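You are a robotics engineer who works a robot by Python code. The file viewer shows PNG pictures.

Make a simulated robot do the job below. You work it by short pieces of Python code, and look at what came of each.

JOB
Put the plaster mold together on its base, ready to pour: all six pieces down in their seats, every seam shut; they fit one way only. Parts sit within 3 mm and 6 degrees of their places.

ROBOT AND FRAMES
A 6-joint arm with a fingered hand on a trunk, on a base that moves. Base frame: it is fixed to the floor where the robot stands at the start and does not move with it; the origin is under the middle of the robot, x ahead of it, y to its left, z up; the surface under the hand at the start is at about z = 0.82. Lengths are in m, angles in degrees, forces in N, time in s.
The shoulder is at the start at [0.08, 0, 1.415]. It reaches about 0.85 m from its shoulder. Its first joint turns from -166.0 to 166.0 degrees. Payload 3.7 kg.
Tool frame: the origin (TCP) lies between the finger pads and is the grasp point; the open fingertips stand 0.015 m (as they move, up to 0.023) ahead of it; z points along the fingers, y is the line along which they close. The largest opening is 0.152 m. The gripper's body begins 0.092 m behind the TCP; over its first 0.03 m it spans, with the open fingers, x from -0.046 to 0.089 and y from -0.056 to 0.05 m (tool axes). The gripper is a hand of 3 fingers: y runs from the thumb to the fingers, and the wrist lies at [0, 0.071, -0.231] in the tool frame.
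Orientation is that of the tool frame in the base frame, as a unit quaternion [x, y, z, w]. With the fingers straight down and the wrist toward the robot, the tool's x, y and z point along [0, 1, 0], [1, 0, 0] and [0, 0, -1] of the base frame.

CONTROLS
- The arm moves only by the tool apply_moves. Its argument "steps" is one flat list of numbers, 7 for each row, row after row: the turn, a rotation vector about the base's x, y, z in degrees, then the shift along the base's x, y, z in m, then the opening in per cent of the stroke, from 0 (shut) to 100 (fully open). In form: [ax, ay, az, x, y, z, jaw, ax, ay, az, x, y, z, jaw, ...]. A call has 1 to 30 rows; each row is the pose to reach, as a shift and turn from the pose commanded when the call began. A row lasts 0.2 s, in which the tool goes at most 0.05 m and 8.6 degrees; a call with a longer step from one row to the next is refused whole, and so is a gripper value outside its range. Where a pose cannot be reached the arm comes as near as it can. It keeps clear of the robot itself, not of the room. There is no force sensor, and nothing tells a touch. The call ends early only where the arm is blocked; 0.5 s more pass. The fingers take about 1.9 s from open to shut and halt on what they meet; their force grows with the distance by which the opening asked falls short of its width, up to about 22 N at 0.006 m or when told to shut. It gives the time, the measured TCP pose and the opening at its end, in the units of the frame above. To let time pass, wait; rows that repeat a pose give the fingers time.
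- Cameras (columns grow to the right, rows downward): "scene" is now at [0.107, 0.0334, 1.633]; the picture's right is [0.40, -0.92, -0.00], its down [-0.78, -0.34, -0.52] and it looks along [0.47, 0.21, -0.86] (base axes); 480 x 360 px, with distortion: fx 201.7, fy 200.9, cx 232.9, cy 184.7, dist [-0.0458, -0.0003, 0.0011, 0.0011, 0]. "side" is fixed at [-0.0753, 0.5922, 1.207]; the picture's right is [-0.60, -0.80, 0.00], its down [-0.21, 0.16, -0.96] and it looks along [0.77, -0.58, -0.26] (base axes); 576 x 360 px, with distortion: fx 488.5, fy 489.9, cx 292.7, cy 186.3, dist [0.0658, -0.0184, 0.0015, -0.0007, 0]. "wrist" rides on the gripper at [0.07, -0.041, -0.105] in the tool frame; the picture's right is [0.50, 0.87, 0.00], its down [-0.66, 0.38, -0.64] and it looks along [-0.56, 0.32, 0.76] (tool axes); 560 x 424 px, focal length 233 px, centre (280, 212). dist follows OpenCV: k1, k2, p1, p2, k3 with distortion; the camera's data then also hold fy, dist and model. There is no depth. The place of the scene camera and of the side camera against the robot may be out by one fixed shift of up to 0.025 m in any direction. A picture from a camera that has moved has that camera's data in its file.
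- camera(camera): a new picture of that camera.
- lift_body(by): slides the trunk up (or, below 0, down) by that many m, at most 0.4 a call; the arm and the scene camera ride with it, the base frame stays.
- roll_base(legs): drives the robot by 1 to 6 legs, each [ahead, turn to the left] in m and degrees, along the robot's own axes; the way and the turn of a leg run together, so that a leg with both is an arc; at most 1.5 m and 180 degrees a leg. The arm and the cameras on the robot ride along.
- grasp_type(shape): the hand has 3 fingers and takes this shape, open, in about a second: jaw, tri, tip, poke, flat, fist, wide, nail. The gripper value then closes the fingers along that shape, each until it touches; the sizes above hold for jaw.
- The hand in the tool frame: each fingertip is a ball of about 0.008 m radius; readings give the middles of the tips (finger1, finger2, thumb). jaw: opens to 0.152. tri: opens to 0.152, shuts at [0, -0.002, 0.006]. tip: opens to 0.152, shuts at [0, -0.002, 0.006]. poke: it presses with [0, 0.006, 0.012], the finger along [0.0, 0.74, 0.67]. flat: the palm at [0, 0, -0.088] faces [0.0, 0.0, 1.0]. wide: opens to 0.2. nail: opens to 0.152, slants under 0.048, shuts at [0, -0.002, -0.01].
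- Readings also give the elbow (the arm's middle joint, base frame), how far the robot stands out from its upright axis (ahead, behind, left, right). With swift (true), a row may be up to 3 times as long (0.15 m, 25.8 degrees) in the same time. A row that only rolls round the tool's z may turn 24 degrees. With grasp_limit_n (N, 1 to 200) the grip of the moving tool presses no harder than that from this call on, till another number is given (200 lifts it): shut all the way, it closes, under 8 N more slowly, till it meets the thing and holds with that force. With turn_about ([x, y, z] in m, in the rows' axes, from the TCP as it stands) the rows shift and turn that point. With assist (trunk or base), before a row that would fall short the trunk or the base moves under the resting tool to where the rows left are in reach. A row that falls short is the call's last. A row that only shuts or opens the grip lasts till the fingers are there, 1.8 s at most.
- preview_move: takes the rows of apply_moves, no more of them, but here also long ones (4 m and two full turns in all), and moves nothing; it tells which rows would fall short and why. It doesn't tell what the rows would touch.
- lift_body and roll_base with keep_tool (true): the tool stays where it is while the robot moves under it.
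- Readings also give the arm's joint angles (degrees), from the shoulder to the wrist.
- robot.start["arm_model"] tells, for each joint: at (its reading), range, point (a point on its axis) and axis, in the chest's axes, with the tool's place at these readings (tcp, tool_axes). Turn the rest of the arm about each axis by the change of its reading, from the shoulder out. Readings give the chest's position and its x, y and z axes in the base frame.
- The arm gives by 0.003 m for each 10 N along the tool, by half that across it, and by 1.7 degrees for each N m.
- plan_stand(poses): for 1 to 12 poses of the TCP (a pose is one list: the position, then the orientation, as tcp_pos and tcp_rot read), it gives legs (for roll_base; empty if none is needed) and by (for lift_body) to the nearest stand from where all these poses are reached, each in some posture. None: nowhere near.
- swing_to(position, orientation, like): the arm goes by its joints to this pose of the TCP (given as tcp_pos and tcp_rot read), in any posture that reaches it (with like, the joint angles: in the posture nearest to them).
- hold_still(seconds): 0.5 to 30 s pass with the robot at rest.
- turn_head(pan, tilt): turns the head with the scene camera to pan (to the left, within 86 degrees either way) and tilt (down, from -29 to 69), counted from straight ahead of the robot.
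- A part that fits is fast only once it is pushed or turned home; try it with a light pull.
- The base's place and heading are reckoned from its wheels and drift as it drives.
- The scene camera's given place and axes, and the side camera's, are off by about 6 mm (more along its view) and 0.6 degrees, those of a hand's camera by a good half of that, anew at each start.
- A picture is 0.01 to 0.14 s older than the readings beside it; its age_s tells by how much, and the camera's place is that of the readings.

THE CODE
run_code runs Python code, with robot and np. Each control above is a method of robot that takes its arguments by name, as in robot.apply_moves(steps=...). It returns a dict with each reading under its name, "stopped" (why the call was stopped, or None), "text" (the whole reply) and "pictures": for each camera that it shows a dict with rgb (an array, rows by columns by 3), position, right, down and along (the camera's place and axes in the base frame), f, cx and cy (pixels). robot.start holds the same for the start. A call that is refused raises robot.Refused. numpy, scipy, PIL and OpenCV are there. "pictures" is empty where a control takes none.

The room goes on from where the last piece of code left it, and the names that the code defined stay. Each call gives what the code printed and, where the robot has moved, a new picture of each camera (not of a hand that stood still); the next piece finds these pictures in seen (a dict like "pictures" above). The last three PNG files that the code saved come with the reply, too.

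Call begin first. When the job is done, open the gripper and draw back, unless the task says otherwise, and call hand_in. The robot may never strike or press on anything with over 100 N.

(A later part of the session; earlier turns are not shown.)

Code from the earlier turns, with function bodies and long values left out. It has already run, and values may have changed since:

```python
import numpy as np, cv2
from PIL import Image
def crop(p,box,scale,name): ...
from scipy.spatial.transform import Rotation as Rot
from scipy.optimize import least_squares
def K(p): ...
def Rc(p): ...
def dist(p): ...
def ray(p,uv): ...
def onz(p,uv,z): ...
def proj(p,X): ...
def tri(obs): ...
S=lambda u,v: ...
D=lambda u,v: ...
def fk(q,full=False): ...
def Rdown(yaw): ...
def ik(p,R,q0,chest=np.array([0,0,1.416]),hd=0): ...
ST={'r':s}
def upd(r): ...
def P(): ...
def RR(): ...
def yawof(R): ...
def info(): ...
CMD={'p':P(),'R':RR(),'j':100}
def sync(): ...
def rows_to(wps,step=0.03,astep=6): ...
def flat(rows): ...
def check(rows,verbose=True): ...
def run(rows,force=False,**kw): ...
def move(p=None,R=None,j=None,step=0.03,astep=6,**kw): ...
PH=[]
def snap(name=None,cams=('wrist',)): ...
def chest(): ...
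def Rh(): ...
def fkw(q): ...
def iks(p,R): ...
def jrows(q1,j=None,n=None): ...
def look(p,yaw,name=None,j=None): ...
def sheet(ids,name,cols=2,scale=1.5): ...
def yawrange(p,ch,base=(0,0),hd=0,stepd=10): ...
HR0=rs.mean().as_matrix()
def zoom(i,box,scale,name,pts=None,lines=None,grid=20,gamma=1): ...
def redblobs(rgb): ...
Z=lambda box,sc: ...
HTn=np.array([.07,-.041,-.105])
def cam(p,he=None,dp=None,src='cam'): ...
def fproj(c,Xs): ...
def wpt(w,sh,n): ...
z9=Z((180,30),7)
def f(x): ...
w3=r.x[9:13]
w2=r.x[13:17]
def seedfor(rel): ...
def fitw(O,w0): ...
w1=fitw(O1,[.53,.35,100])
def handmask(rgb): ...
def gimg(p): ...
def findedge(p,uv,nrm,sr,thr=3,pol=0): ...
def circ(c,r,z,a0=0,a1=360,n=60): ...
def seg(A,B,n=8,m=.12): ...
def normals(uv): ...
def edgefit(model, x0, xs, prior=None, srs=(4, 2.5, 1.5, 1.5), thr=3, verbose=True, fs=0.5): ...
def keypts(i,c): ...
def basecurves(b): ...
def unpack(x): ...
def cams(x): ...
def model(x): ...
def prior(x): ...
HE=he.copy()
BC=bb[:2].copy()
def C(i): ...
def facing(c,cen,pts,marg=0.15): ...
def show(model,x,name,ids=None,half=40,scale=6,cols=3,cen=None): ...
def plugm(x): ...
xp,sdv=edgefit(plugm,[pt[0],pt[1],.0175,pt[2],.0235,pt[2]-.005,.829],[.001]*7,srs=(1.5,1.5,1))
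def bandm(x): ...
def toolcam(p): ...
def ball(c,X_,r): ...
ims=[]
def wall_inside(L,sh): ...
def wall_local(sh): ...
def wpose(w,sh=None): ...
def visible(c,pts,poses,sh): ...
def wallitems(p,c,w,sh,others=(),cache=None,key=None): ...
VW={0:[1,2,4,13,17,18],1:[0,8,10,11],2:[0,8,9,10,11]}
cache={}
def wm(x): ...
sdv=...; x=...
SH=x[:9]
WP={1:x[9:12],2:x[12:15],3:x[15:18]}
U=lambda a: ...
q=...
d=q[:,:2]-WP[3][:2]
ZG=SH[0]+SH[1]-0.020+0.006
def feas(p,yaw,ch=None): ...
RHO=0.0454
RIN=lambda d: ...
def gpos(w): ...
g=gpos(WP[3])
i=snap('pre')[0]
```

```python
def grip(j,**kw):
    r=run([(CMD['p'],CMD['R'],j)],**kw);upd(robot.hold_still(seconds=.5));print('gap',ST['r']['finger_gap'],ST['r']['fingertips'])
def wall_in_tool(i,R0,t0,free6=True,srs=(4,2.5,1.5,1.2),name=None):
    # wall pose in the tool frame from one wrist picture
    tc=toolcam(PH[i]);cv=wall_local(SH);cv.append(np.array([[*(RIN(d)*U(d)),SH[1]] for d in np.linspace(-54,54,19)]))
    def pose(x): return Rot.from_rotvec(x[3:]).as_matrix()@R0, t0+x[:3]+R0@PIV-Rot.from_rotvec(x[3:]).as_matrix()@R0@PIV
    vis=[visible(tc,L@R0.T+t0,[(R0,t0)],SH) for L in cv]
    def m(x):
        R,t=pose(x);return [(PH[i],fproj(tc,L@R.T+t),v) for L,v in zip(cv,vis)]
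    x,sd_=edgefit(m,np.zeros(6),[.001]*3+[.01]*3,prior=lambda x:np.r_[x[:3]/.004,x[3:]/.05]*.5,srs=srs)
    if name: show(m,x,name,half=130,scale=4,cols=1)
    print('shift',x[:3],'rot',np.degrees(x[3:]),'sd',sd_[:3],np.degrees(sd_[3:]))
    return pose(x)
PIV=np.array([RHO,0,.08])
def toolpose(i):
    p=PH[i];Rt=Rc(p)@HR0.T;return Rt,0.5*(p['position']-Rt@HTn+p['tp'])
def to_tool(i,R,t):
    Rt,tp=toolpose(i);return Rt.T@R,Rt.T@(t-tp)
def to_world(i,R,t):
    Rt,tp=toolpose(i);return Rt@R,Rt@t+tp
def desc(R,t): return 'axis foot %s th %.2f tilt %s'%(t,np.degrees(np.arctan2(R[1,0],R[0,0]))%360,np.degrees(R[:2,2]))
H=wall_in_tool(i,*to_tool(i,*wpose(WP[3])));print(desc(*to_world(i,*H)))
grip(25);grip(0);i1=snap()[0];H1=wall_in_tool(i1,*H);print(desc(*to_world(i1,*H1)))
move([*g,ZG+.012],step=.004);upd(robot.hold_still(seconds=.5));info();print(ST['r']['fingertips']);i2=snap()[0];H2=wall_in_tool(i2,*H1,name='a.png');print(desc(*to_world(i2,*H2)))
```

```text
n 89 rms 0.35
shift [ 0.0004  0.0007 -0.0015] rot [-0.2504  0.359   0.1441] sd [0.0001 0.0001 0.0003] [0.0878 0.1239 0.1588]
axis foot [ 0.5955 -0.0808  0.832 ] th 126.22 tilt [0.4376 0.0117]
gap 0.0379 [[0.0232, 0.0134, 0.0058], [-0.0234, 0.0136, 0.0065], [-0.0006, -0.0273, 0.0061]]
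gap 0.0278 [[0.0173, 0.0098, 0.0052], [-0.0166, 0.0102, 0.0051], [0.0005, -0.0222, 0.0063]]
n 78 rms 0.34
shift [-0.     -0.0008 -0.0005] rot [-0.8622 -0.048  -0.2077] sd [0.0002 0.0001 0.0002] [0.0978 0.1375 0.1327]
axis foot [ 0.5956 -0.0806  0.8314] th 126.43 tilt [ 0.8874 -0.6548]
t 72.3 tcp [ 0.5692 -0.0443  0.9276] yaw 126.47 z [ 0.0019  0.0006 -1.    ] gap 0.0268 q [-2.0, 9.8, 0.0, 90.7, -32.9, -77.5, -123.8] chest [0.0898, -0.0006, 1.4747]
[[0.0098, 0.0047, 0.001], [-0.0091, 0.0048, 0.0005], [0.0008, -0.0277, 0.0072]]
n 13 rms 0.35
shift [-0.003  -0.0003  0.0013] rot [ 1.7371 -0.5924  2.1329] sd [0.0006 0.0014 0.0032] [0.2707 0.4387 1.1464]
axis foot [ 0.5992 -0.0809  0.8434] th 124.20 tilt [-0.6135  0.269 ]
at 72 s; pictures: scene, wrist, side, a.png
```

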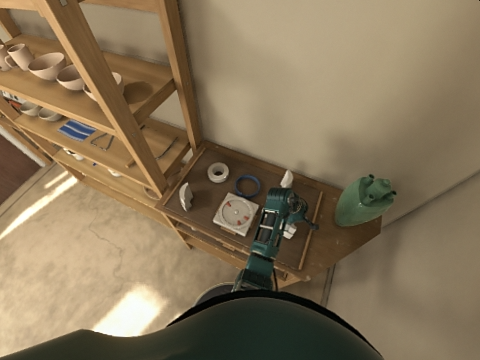

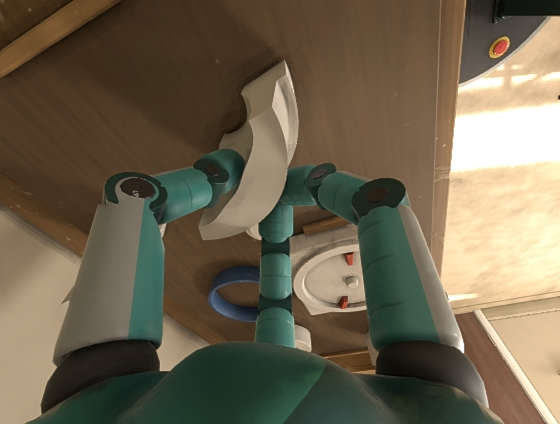

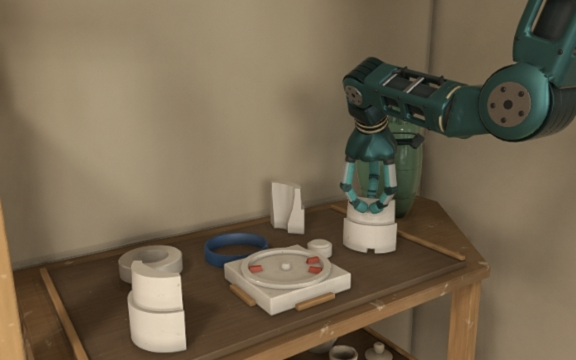

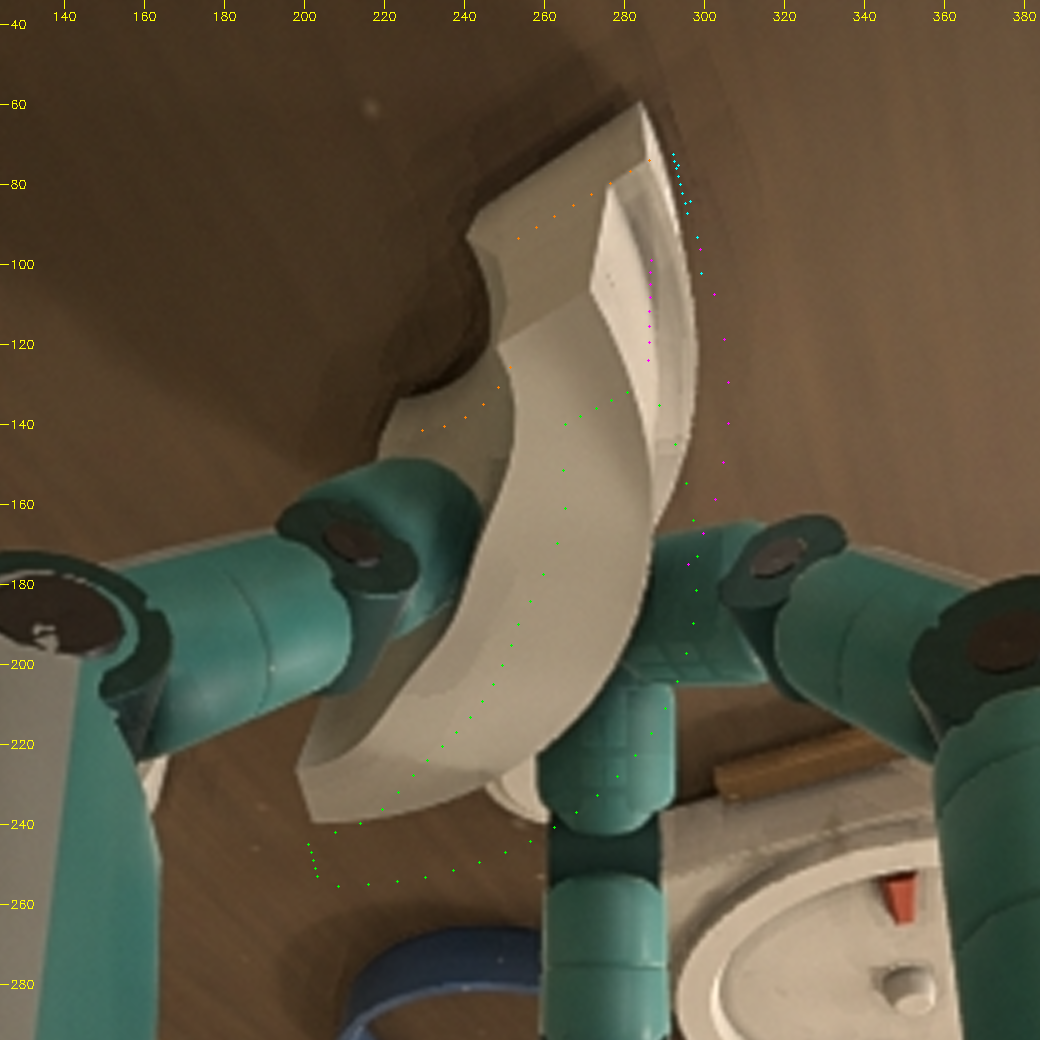

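```python
def wall_pts(i,obs,R0,t0):
    tc=toolcam(PH[i]);loc=lambda n:wpt([0,0,0,60],np.r_[0,SH[1:]],n)
    def pose(x): return Rot.from_rotvec(x[3:]).as_matrix()@R0,t0+x[:3]
    def f(x):
        R,t=pose(x);return np.concatenate([fproj(tc,R@loc(n)+t)[0]-uv for n,uv in obs.items()])
    r=least_squares(f,np.zeros(6),x_scale=.01);print('pts rms',np.sqrt(np.mean(r.fun**2)));return pose(r.x)
zz=Z((124,34),4)
H2=wall_pts(i2,{n:zz(*uv) for n,uv in dict(top=(590,290),tip=(497,346),tom=(312,820),tim=(297,767),bop=(641,101),sop=(651,158),sip=(609,187),bim=(400,400)).items()},*H1)
H2=wall_in_tool(i2,*H2,name='a.png');print(desc(*to_world(i2,*H2)))
upd(robot.hold_still(seconds=2));print(ST['r']['fingertips']);i3=snap()[0];H3=wall_in_tool(i3,*H2);print(desc(*to_world(i3,*H3)))
```

```text
pts rms 0.39298652895207575
n 80 rms 0.31
shift [ 0.0001 -0.0003 -0.0003] rot [-0.048   0.2044  0.0163] sd [0.0001 0.0001 0.0003] [0.0894 0.1301 0.1193]
axis foot [ 0.6013 -0.0859  0.834 ] th 126.53 tilt [-0.1587 -0.1558]
[[0.0098, 0.0047, 0.001], [-0.0094, 0.0052, 0.0016], [0.0003, -0.0272, 0.0073]]
n 79 rms 0.31
shift [0.0001 0.0005 0.0002] rot [1.2402 0.3598 0.1733] sd [0.0001 0.0001 0.0003] [0.0926 0.134  0.1222]
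axis foot [ 0.6014 -0.0873  0.8347] th 126.36 tilt [-0.601   1.0557]
at 74 s; pictures: scene, wrist, side, a.png
```

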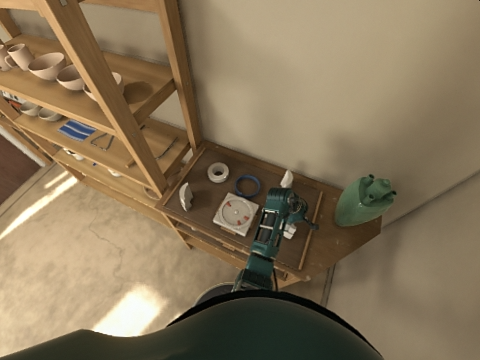

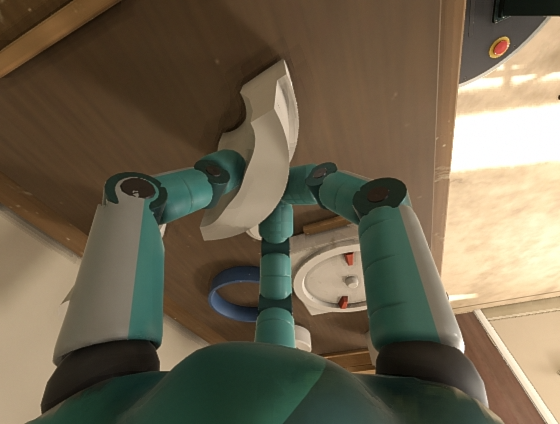

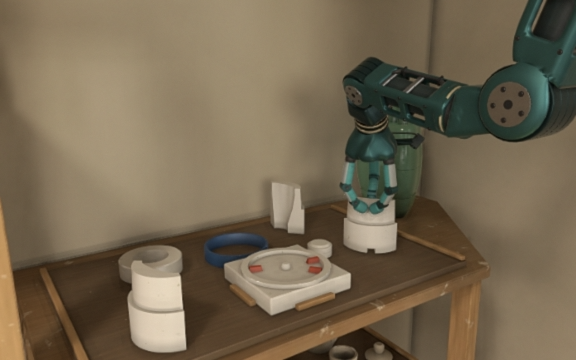

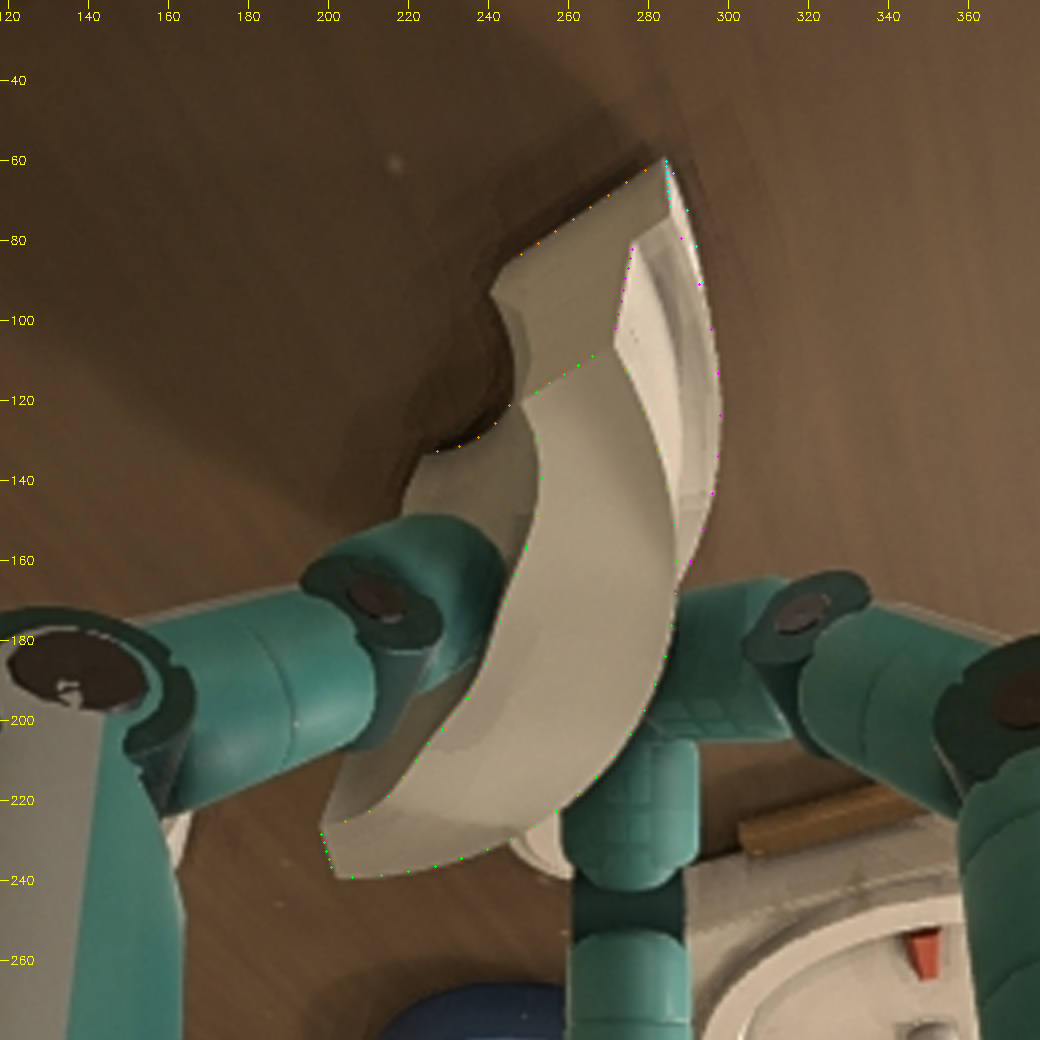

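```python
for k in range(2):
    upd(robot.hold_still(seconds=3));print(ST['r']['fingertips']);i3=snap()[0];H3=wall_in_tool(i3,*H3);print(desc(*to_world(i3,*H3)))
move([*g,ZG+.009],step=.002);upd(robot.hold_still(seconds=.5));i3=snap()[0];H3=wall_in_tool(i3,*H3);print(desc(*to_world(i3,*H3)));info()
for j in (10,17,24,36):
    grip(j);i3=snap()[0];H3=wall_in_tool(i3,*H3,srs=(8,5,3,1.5,1.2),name='a.png');print(j,desc(*to_world(i3,*H3)))
```

```text
[[0.0098, 0.0047, 0.001], [-0.0094, 0.0052, 0.0016], [0.0003, -0.0272, 0.0073]]
n 80 rms 0.31
shift [-0.  0.  0.] rot [0.0049 0.0952 0.0599] sd [0.0001 0.0001 0.0003] [0.0935 0.1357 0.1217]
axis foot [ 0.6013 -0.0874  0.8347] th 126.30 tilt [-0.5261  1.1167]
[[0.0098, 0.0047, 0.001], [-0.0094, 0.0052, 0.0016], [0.0003, -0.0272, 0.0073]]
n 80 rms 0.30
shift [-0.  0. -0.] rot [0.0115 0.0261 0.0522] sd [0.0001 0.0001 0.0003] [0.092  0.134  0.1209]
axis foot [ 0.6012 -0.0874  0.8347] th 126.25 tilt [-0.5109  1.1418]
n 80 rms 0.31
shift [ 0.  0. -0.] rot [ 0.0457 -0.2231 -0.0202] sd [0.0001 0.0001 0.0003] [0.0922 0.1342 0.1226]
axis foot [ 0.602  -0.0874  0.8319] th 126.41 tilt [-0.7811  1.0697]
t 81.7 tcp [ 0.569  -0.045   0.9242] yaw 126.47 z [ 0.0019  0.0006 -1.    ] gap 0.0272 q [-1.9, 9.9, 0.0, 90.2, -32.9, -77.0, -123.6] chest [0.0899, -0.0006, 1.4747]
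gap 0.0273 [[0.0098, 0.0047, 0.001], [-0.0094, 0.0052, 0.0016], [0.0003, -0.0272, 0.0073]]
n 78 rms 0.31
shift [-0.  0. -0.] rot [0.0217 0.1187 0.0294] sd [0.0001 0.0001 0.0003] [0.0942 0.1373 0.1228]
10 axis foot [ 0.6018 -0.0875  0.832 ] th 126.38 tilt [-0.6981  1.1581]
gap 0.0288 [[0.0146, 0.0092, 0.0039], [-0.0157, 0.0089, 0.0039], [-0.0002, -0.0242, 0.0073]]
n 81 rms 0.32
shift [ 0.001   0.0038 -0.0005] rot [ 1.2296 -0.6707 -2.594 ] sd [0.0001 0.0001 0.0004] [0.0902 0.1339 0.1636]
17 axis foot [ 0.6023 -0.0846  0.834 ] th 128.96 tilt [-2.0436  1.6974]
gap 0.0368 [[0.0177, 0.0115, 0.0038], [-0.0188, 0.0109, 0.0048], [-0.0011, -0.0281, 0.0072]]
n 88 rms 0.33
shift [-0.0007 -0.0022  0.0001] rot [-1.751   0.9488  2.6081] sd [0.0001 0.0001 0.0003] [0.0927 0.1396 0.1354]
24 axis foot [ 0.5999 -0.086   0.8317] th 126.37 tilt [-0.2224  0.9486]
gap 0.0545 [[0.0304, 0.0182, 0.006], [-0.0312, 0.0191, 0.0056], [0.0001, -0.0361, 0.0074]]
n 94 rms 0.33
shift [ 0.0002 -0.0017  0.0004] rot [-0.9974 -0.1963  0.0513] sd [0.0001 0.0001 0.0003] [0.0895 0.1335 0.1333]
36 axis foot [ 0.6001 -0.0859  0.8306] th 126.33 tilt [0.2043 0.0362]
at 87 s; pictures: scene, wrist, side, a.png
```

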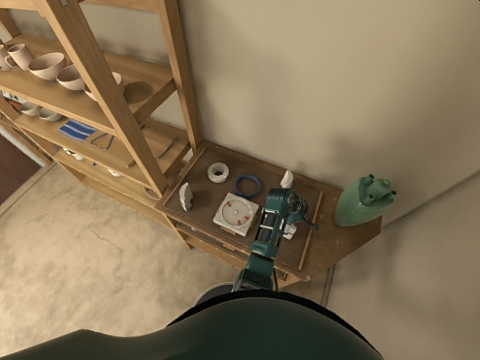

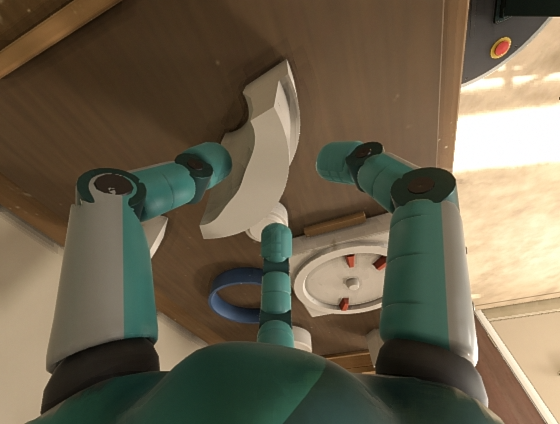

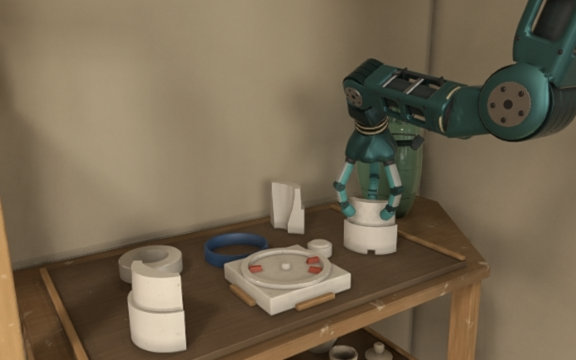

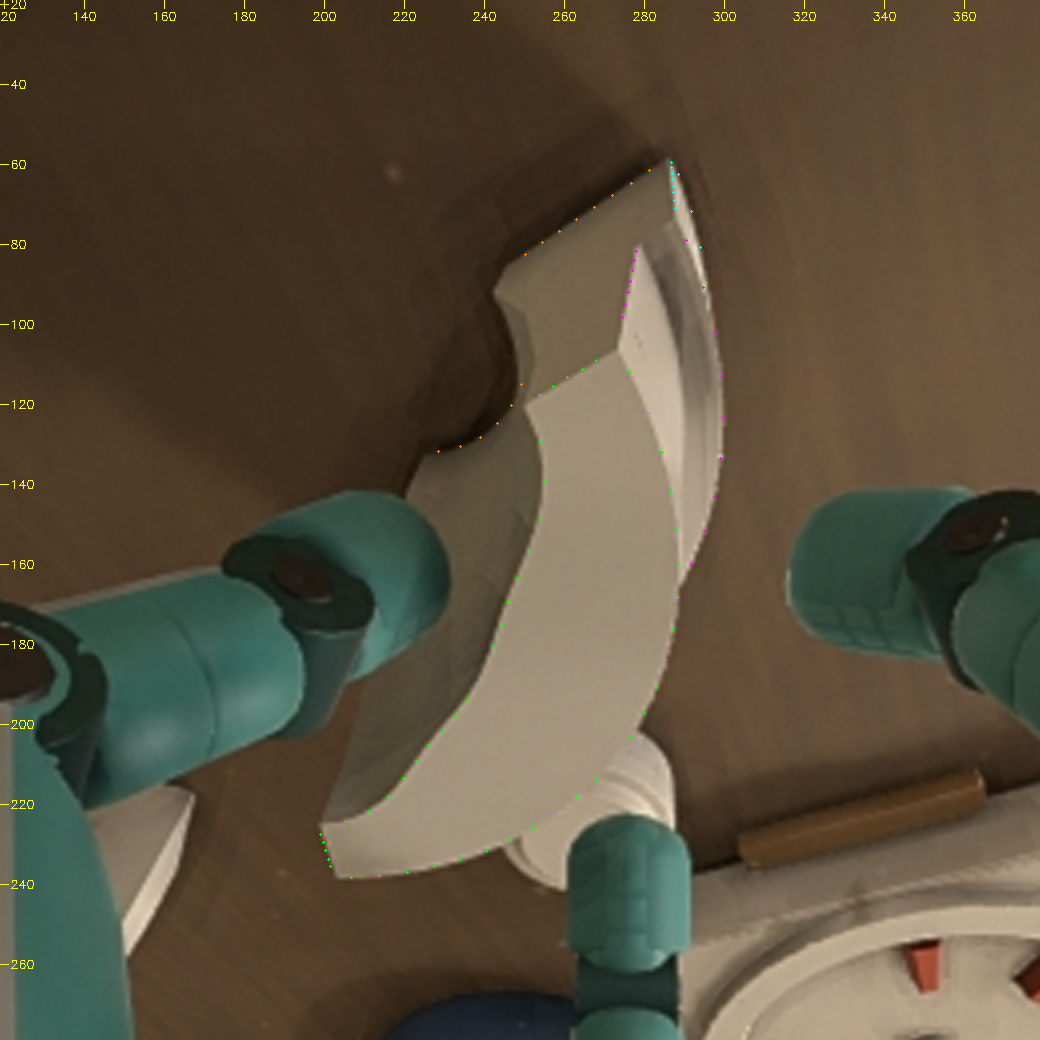

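```python
def flatw(R,t): return np.array([t[0],t[1],np.degrees(np.arctan2(R[1,0],R[0,0]))%360])
def wall_on_mat(ids,w0,srs=(4,2.5,1.5,1.2),name=None,z=None,others=()):
    cache={};sh=SH.copy()
    if z is not None: sh[0]=z
    def m(x):
        s2=sh.copy();s2[0]=x[3];return [it for i in ids for it in wallitems(PH[i],C(i),x[:3],s2,others,cache=cache,key=i)]
    x,sd_=edgefit(m,np.r_[w0[:3],sh[0]],[.001,.001,1,.001],prior=lambda x:[(x[3]-sh[0])/.0007*.5],srs=srs);print('wall',x,sd_)
    if name: show(m,x,name,half=110,scale=3,cols=min(2,len(ids)))
    return x[:3]
WP[3]=wall_on_mat([i3],flatw(*to_world(i3,*H3)))
ZG=0.910
g=gpos(WP[3]);move([*g,.924],WP[3][2]);move([*g,ZG],step=.007);upd(robot.hold_still(seconds=.5));info()
i=snap()[0];H=wall_in_tool(i,*to_tool(i,*wpose(WP[3])));print(desc(*to_world(i,*H)))
def obs(H,name=None,srs=(6,4,2.5,1.5,1.2)):
    i=snap()[0];H=wall_in_tool(i,*H,srs=srs,name=name);print('   ',i,desc(*to_world(i,*H)),'tips',ST['r']['fingertips'],ST['r']['finger_gap']);return H
grip(25);grip(15);H=obs(H)
move([*g,ZG+.004],step=.002);upd(robot.hold_still(seconds=.5));H=obs(H)
move([*g,ZG+.012],step=.003);upd(robot.hold_still(seconds=.5));H=obs(H)
upd(robot.hold_still(seconds=2));H=obs(H,'a.png')
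```

```text
n 77 rms 0.27
wall [  0.6003  -0.0857 126.4932   0.8305] [0.0001 0.0001 0.1163 0.0002]
t 88.9 tcp [ 0.5733 -0.0488  0.9101] yaw 126.47 z [ 0.0019  0.0006 -1.    ] gap 0.0545 q [-1.2, 10.6, 0.0, 85.8, -33.2, -73.5, -122.1] chest [0.0895, -0.0005, 1.4747]
n 86 rms 0.32
shift [ 0.0006  0.0001 -0.0014] rot [-0.1739  0.2434  0.5346] sd [0.0001 0.0001 0.0003] [0.0842 0.1182 0.1649]
axis foot [ 0.599  -0.0862  0.8319] th 125.96 tilt [0.299 0.002]
gap 0.0385 [[0.0238, 0.0142, 0.0061], [-0.0242, 0.0149, 0.0062], [0.0, -0.0281, 0.0055]]
gap 0.0298 [[0.0169, 0.01, 0.0049], [-0.0171, 0.0097, 0.004], [0.0005, -0.0227, 0.0061]]
n 75 rms 0.33
shift [-0.0003 -0.0008 -0.0006] rot [-0.9105 -0.2522 -0.7908] sd [0.0002 0.0001 0.0002] [0.1074 0.1599 0.1608]
    41 axis foot [ 0.5998 -0.0859  0.8308] th 126.75 tilt [ 0.6643 -0.847 ] tips [[0.0169, 0.01, 0.0049], [-0.0171, 0.0097, 0.004], [0.0005, -0.0227, 0.0061]] 0.0298
n 79 rms 0.35
shift [-0.0003 -0.0004 -0.0002] rot [-0.5034  0.1202  0.2097] sd [0.0002 0.0001 0.0003] [0.1034 0.1514 0.1783]
    42 axis foot [ 0.6    -0.0856  0.8333] th 126.51 tilt [ 1.1672 -1.3151] tips [[0.0169, 0.01, 0.0049], [-0.0164, 0.009, 0.0042], [-0.0001, -0.0222, 0.0058]] 0.0298
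n 77 rms 0.32
shift [-0.0003 -0.0001 -0.0001] rot [0.0702 0.1965 0.26  ] sd [0.0002 0.0001 0.0003] [0.0973 0.1424 0.1774]
    43 axis foot [ 0.5995 -0.0857  0.8423] th 126.30 tilt [ 1.2242 -1.1555] tips [[0.0169, 0.01, 0.0049], [-0.0164, 0.009, 0.0042], [-0.0001, -0.0222, 0.0058]] 0.0296
n 78 rms 0.33
shift [0.0002 0.0001 0.0001] rot [ 0.1574  0.2598 -0.1946] sd [0.0002 0.0001 0.0003] [0.1024 0.1494 0.1846]
    44 axis foot [ 0.5993 -0.0861  0.8422] th 126.48 tilt [ 1.3433 -0.8738] tips [[0.0169, 0.01, 0.0049], [-0.0163, 0.0096, 0.0047], [-0.0001, -0.0222, 0.0058]] 0.0295
at 97 s; pictures: scene, wrist, side, a.png
```

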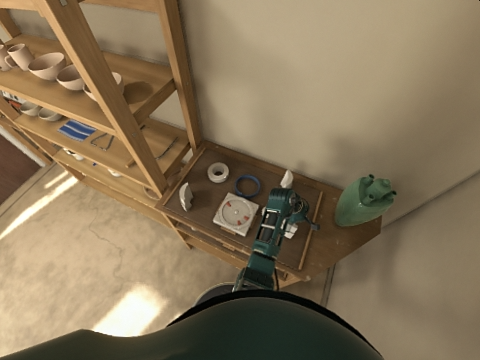

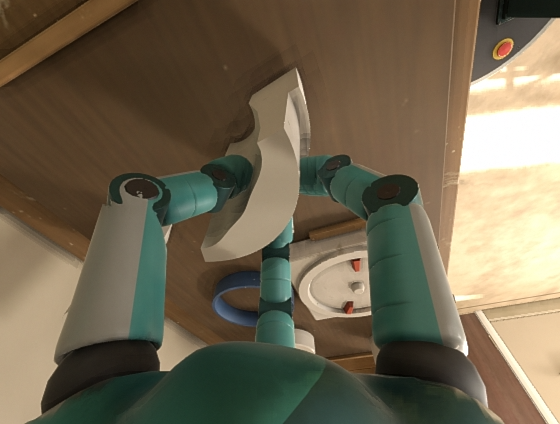

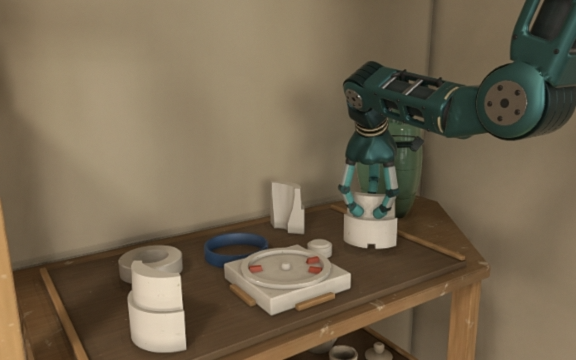

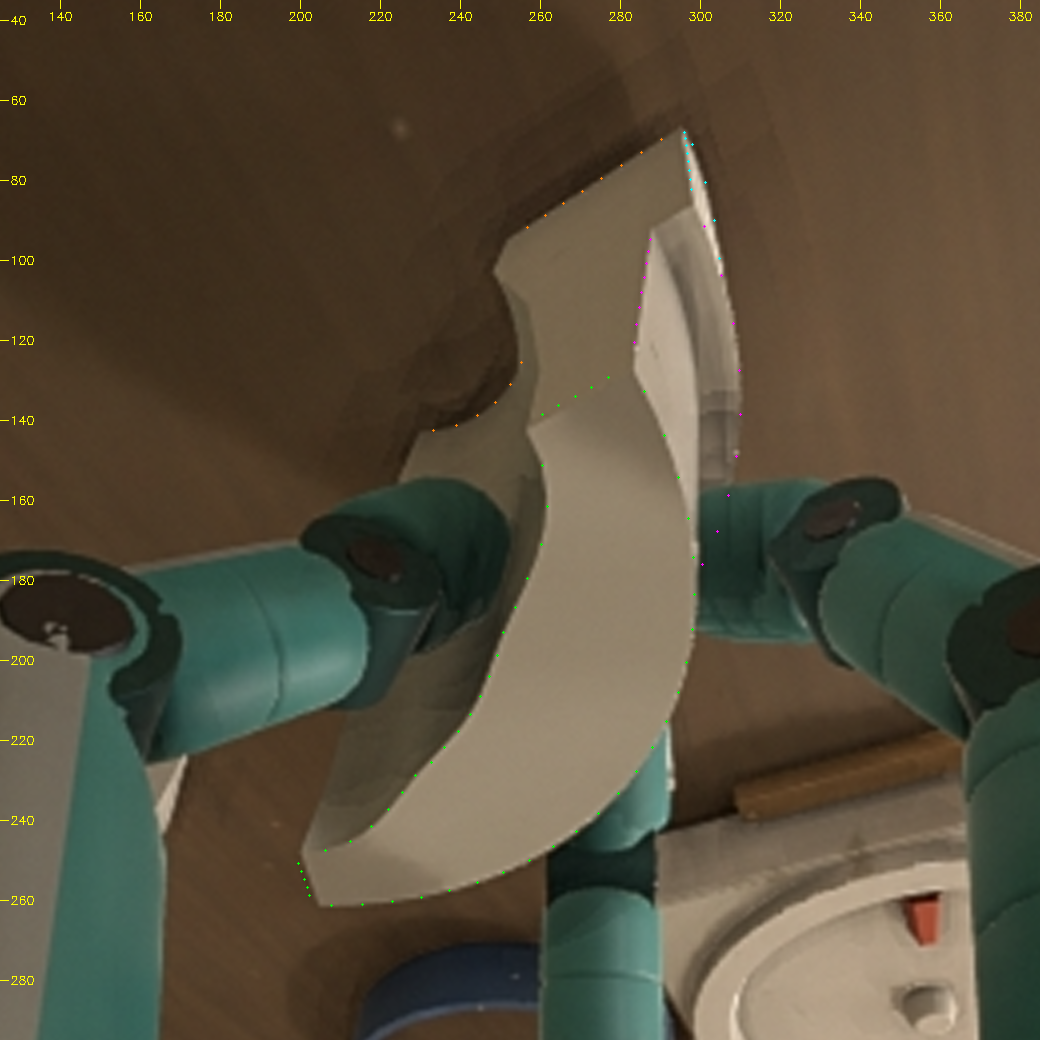

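```python
SPOT=np.array([.613,-.06])
rows=rows_to([([*SPOT,ZG+.012],Rdown(100),None),([*SPOT,ZG+.012],Rdown(39),None)],step=.012,astep=5)
print(check(rows));print(robot.preview_move(steps=flat(rows))['text'])
run(rows);upd(robot.hold_still(seconds=.5));info();H=obs(H,'a.png')
```

```text
check err 0.0000 margin 5.9 [   2.   41.   38.  -26. -109.  -43.]
(np.float64(7.821914702648003e-09), np.float64(5.8666301833746815))
every row is in reach
fingertips at the last pose, as now bent (base frame): [[0.61, -0.04, 0.916], [0.63, -0.067, 0.916], [0.596, -0.074, 0.915]]
t 101.8 tcp [ 0.6122 -0.0596  0.9208] yaw 38.97 z [-0.0046  0.0044 -1.    ] gap 0.0295 q [2.0, 40.8, 0.0, 37.7, -26.2, -109.1, -42.9] chest [0.0909, -0.002, 1.4756]
n 70 rms 0.31
shift [-0.0003  0.0001 -0.0003] rot [0.5891 0.4168 0.4914] sd [0.0001 0.0001 0.0003] [0.0922 0.1285 0.1828]
    45 axis foot [ 0.576  -0.0871  0.8443] th 38.53 tilt [ 0.3044 -1.7864] tips [[0.0169, 0.01, 0.0049], [-0.0172, 0.0101, 0.0054], [-0.0002, -0.0215, 0.0051]] 0.0295
at 102 s; pictures: scene, wrist, side, a.png
```

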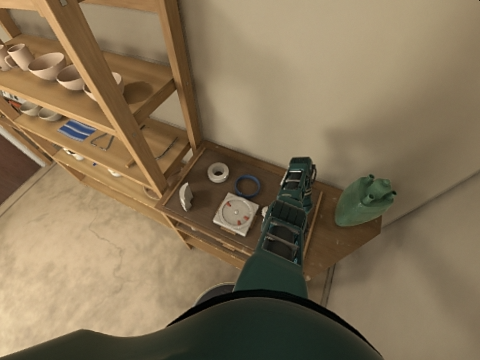

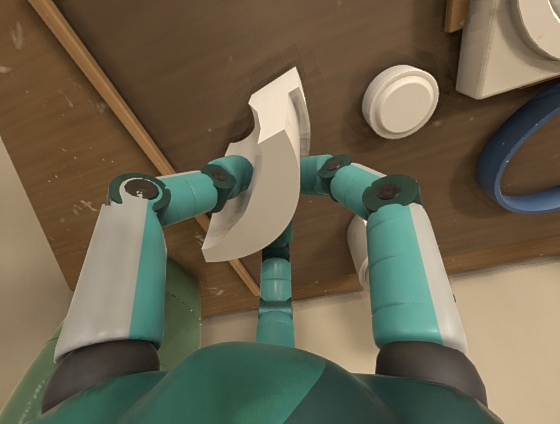

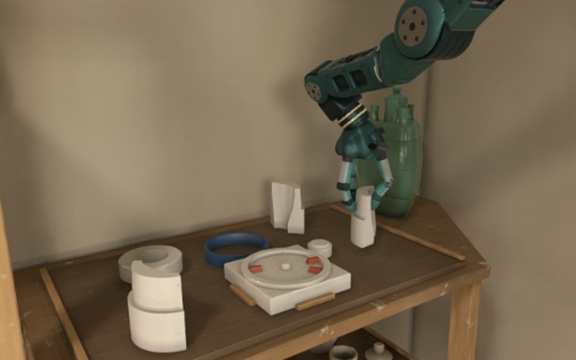

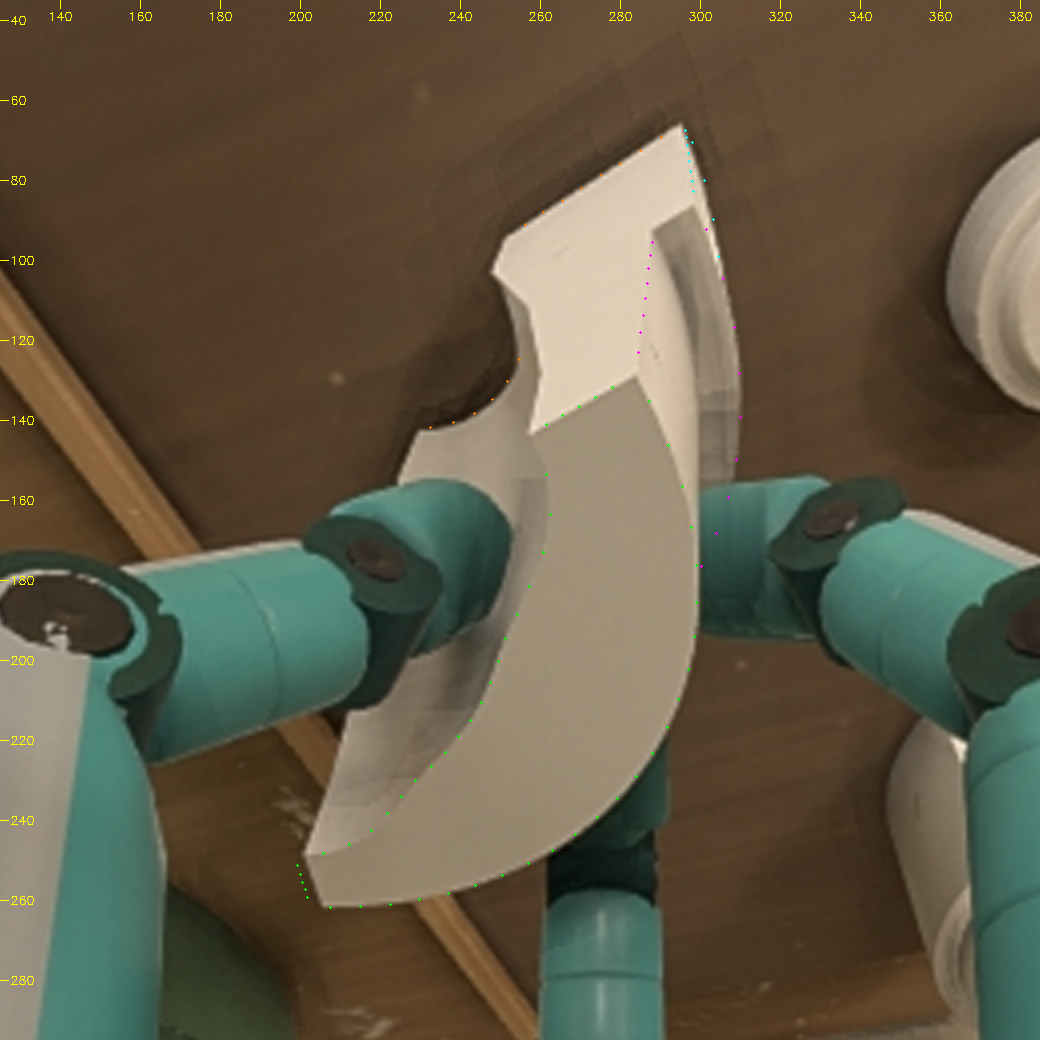

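```python
move([*SPOT,ZG+.0005],step=.003);upd(robot.hold_still(seconds=.5));H=obs(H)
grip(21);grip(36);H=obs(H);wcur=flatw(*to_world(len(PH)-1,*H))
grip(100)
V3=[look([*SPOT,.92],39),look([*SPOT,.935],70),look([*SPOT,.95],100),look([*SPOT,.95],130),look([*SPOT,.95],158)]
WP[3]=wall_on_mat(V3,wcur,name='a.png')
```

```text
n 69 rms 0.36
shift [0.     0.0006 0.0009] rot [ 0.0141 -0.1756 -0.6966] sd [0.0001 0.0001 0.0002] [0.0941 0.1274 0.1402]
    46 axis foot [ 0.5767 -0.0863  0.8317] th 39.28 tilt [ 0.2517 -1.5216] tips [[0.0169, 0.01, 0.0049], [-0.0172, 0.0101, 0.0054], [-0.0002, -0.0215, 0.0051]] 0.0295
gap 0.0329 [[0.0176, 0.0111, 0.0047], [-0.0178, 0.0093, 0.0043], [-0.0001, -0.025, 0.0058]]
gap 0.055 [[0.0308, 0.0181, 0.0058], [-0.0302, 0.0182, 0.0062], [-0.0005, -0.0359, 0.0057]]
n 82 rms 0.37
shift [ 0.0003 -0.0002  0.0009] rot [ 0.7282 -1.0335  0.1414] sd [0.0001 0.0001 0.0002] [0.087  0.1184 0.1312]
    47 axis foot [ 0.5764 -0.088   0.8312] th 39.15 tilt [ 0.197  -0.2524] tips [[0.0308, 0.0181, 0.0058], [-0.0302, 0.0182, 0.0062], [-0.0005, -0.0359, 0.0057]] 0.055
gap 0.1521 [[0.0734, 0.0425, 0.0067], [-0.0733, 0.0415, 0.006], [0.0, -0.0846, 0.0065]]
48 None [ 0.614  -0.0595  0.9195] 38.97
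49 None [ 0.611  -0.0592  0.9341] 69.96
50 None [ 0.6117 -0.0603  0.9497] 100.1
51 None [ 0.6132 -0.0606  0.9497] 129.88
52 None [ 0.6129 -0.0602  0.9497] 157.83
n 386 rms 0.38
wall [ 0.5775 -0.0884 39.2739  0.8305] [0.0001 0.     0.0586 0.0001]
at 117 s; pictures: scene, wrist, side, a.png
```

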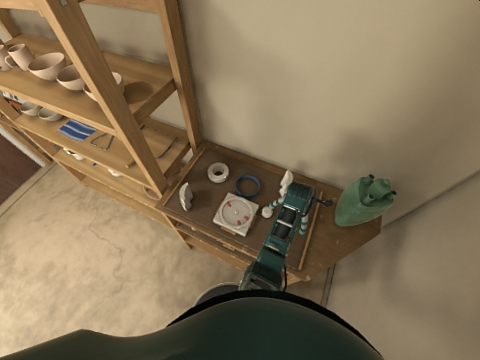

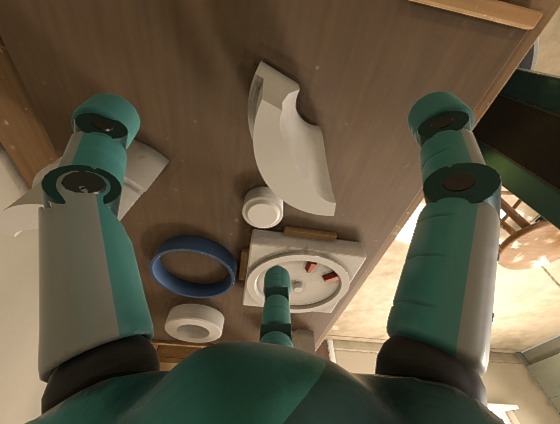

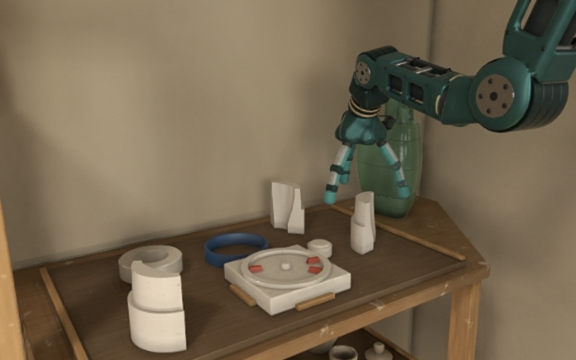

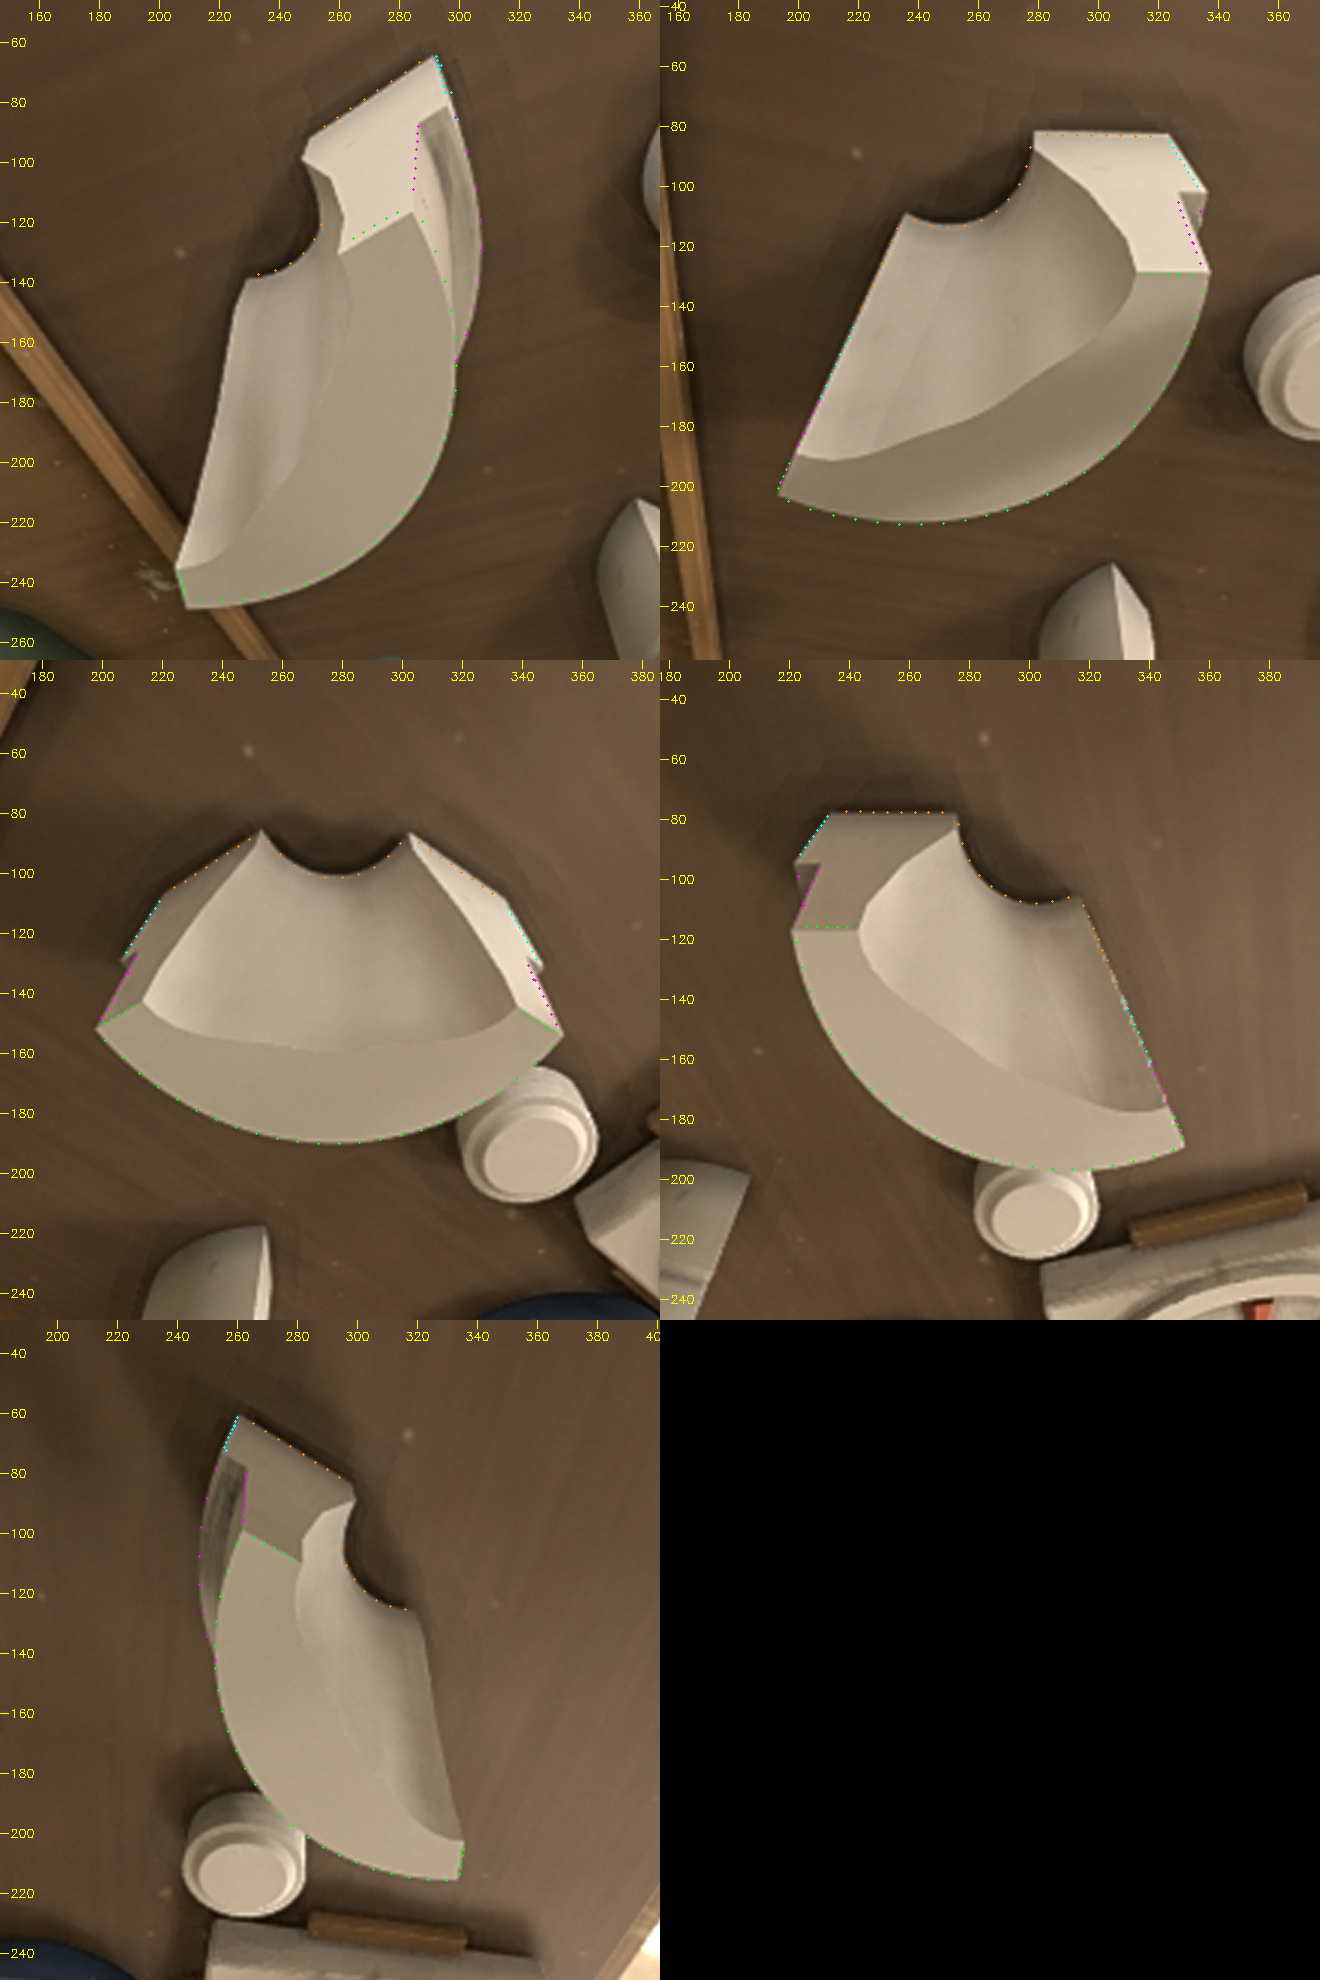

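```python
GAP=[0.0]
def wall_local(sh):
    z0,Ht,Hs,Rt,Ru,Rl,Rb,rt,rb=sh;o=(0,0);cv=[circ(o,Rt,Ht,-57,57,24),circ(o,Rl,Hs,-57,57,20),circ(o,Rb,0,-57,57,20),circ(o,rb,0,-53,53,10)]
    for sg in(1,-1):
        u=np.array([.5,sg*.8660254,0]);nn=np.array([.8660254,-sg*.5,0])*GAP[0];Q=lambda r,z:u*r+[0,0,z]+nn
        cv+=[seg(Q(rt,Ht),Q(Rt,Ht),5,.2),seg(Q(Rt,Ht),Q(Ru,Hs)),seg(Q(Rl,Hs),Q(Rb,0)),seg(Q(Rb,0),Q(rb,0)),seg(Q(Ru,Hs),Q(Rl,Hs),3,.3)]
    return cv
cache={};VV=V3+[47]
def m(x):
    GAP[0]=x[12];return [it for k,i in enumerate(VV) for it in wallitems(PH[i],cam(PH[i],HE,x[13+6*k:19+6*k]),x[9:12],x[:9],cache=cache,key=i)]
pr=lambda x:np.r_[(x[7]-.0406)*3000,(x[13:].reshape(-1,6)/([.0004]*3+[np.radians(.08)]*3)).ravel()*.5]
x,sdv=edgefit(m,np.r_[SH,WP[3],0,np.zeros(6*len(VV))],[.001]*9+[.001,.001,1,.001]+([.001]*3+[.005]*3)*len(VV),prior=pr,srs=(2,1.5,1.2));print(x[:13],sdv[:13]);print(x[13:].reshape(-1,6))
SHn=x[:9].copy();GAPn=x[12];w3n=x[9:12].copy()
PI=[11,12,19,50,52,45];xp2,sdv=edgefit(plugm,xp,[.001]*7,srs=(2,1.5,1));print(xp2,sdv)
def fl(x):
    out=[]
    for i in (5,6,7,14,15,16):
        c=C(i);b=circ(BC,x[0],x[1]);out.append((PH[i],fproj(c,b),None))
    return out
xf,sdv=edgefit(fl,[.0605,.8585],[.001]*2,srs=(1.5,1.2,1));print(xf,sdv);show(fl,xf,'a.png',half=110,scale=3.5,cols=2,ids=[6,15])
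```

```text
n 525 rms 0.20
[ 0.8297  0.1008  0.056   0.0521  0.0544  0.0602  0.0603  0.0406  0.0247  0.577  -0.0887 39.2773  0.0005] [0.0009 0.0006 0.0006 0.0002 0.0002 0.0003 0.0003 0.0002 0.0002 0.0003 0.0002 0.0614 0.0002]
[[-0.0007  0.0004 -0.0005 -0.     -0.001   0.0008]
 [ 0.0005 -0.0003  0.0003  0.0011 -0.0006  0.0017]
 [ 0.0003  0.0001  0.      0.0004 -0.0009 -0.0009]
 [-0.0003 -0.0002 -0.0003  0.     -0.0008 -0.0017]
 [-0.0002  0.0001  0.0006 -0.0007  0.     -0.0003]
 [ 0.0004 -0.     -0.0001 -0.0001 -0.001   0.0003]]
n 506 rms 0.33
[0.6185 0.0358 0.0167 0.8532 0.0236 0.8499 0.8304] [0.0001 0.0001 0.0001 0.0002 0.0001 0.0002 0.0004]
n 301 rms 0.40
[0.0605 0.8594] [0.     0.0001]
at 117 s; pictures: a.png
```

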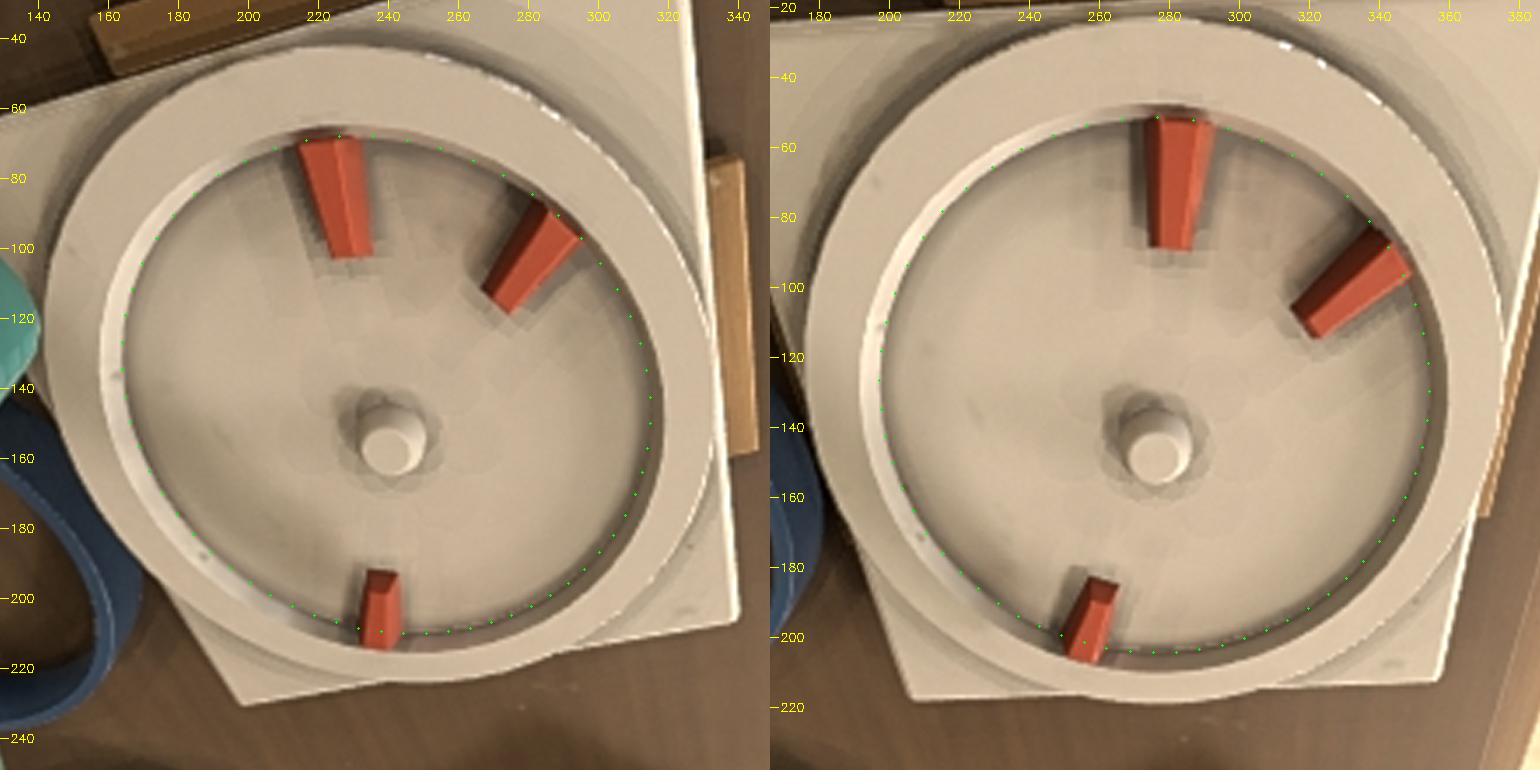

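```python
SH=SHn.copy();GAP[0]=GAPn;WP[3]=w3n;ZM=0.8298;ZF=0.859;PL=xp2[:2].copy()
move([*SPOT,.985]);move([*PL,.985],113,45);move([*PL,.90],step=.025);move([*PL,.872],step=.012);upd(robot.hold_still(seconds=.5));info()
i=snap()[0];PI=[i];x1,_=edgefit(plugm,xp2,[.001]*7,prior=lambda x:(x[2:]-xp2[2:])/.0001,srs=(3,1.5,1));print(x1);show(plugm,x1,'a.png',half=80,scale=5,cols=1)
```

```text
t 122.9 tcp [0.6166 0.0366 0.87  ] yaw 112.96 z [ 0.0004 -0.002  -1.    ] gap 0.0685 q [-13.6, 26.1, 0.0, 53.2, -41.0, -76.0, -90.1] chest [0.0894, -0.0012, 1.4743]
n 88 rms 0.34
[0.6182 0.0363 0.0167 0.8533 0.0236 0.8499 0.8304]
at 123 s; pictures: scene, wrist, side, a.png
```

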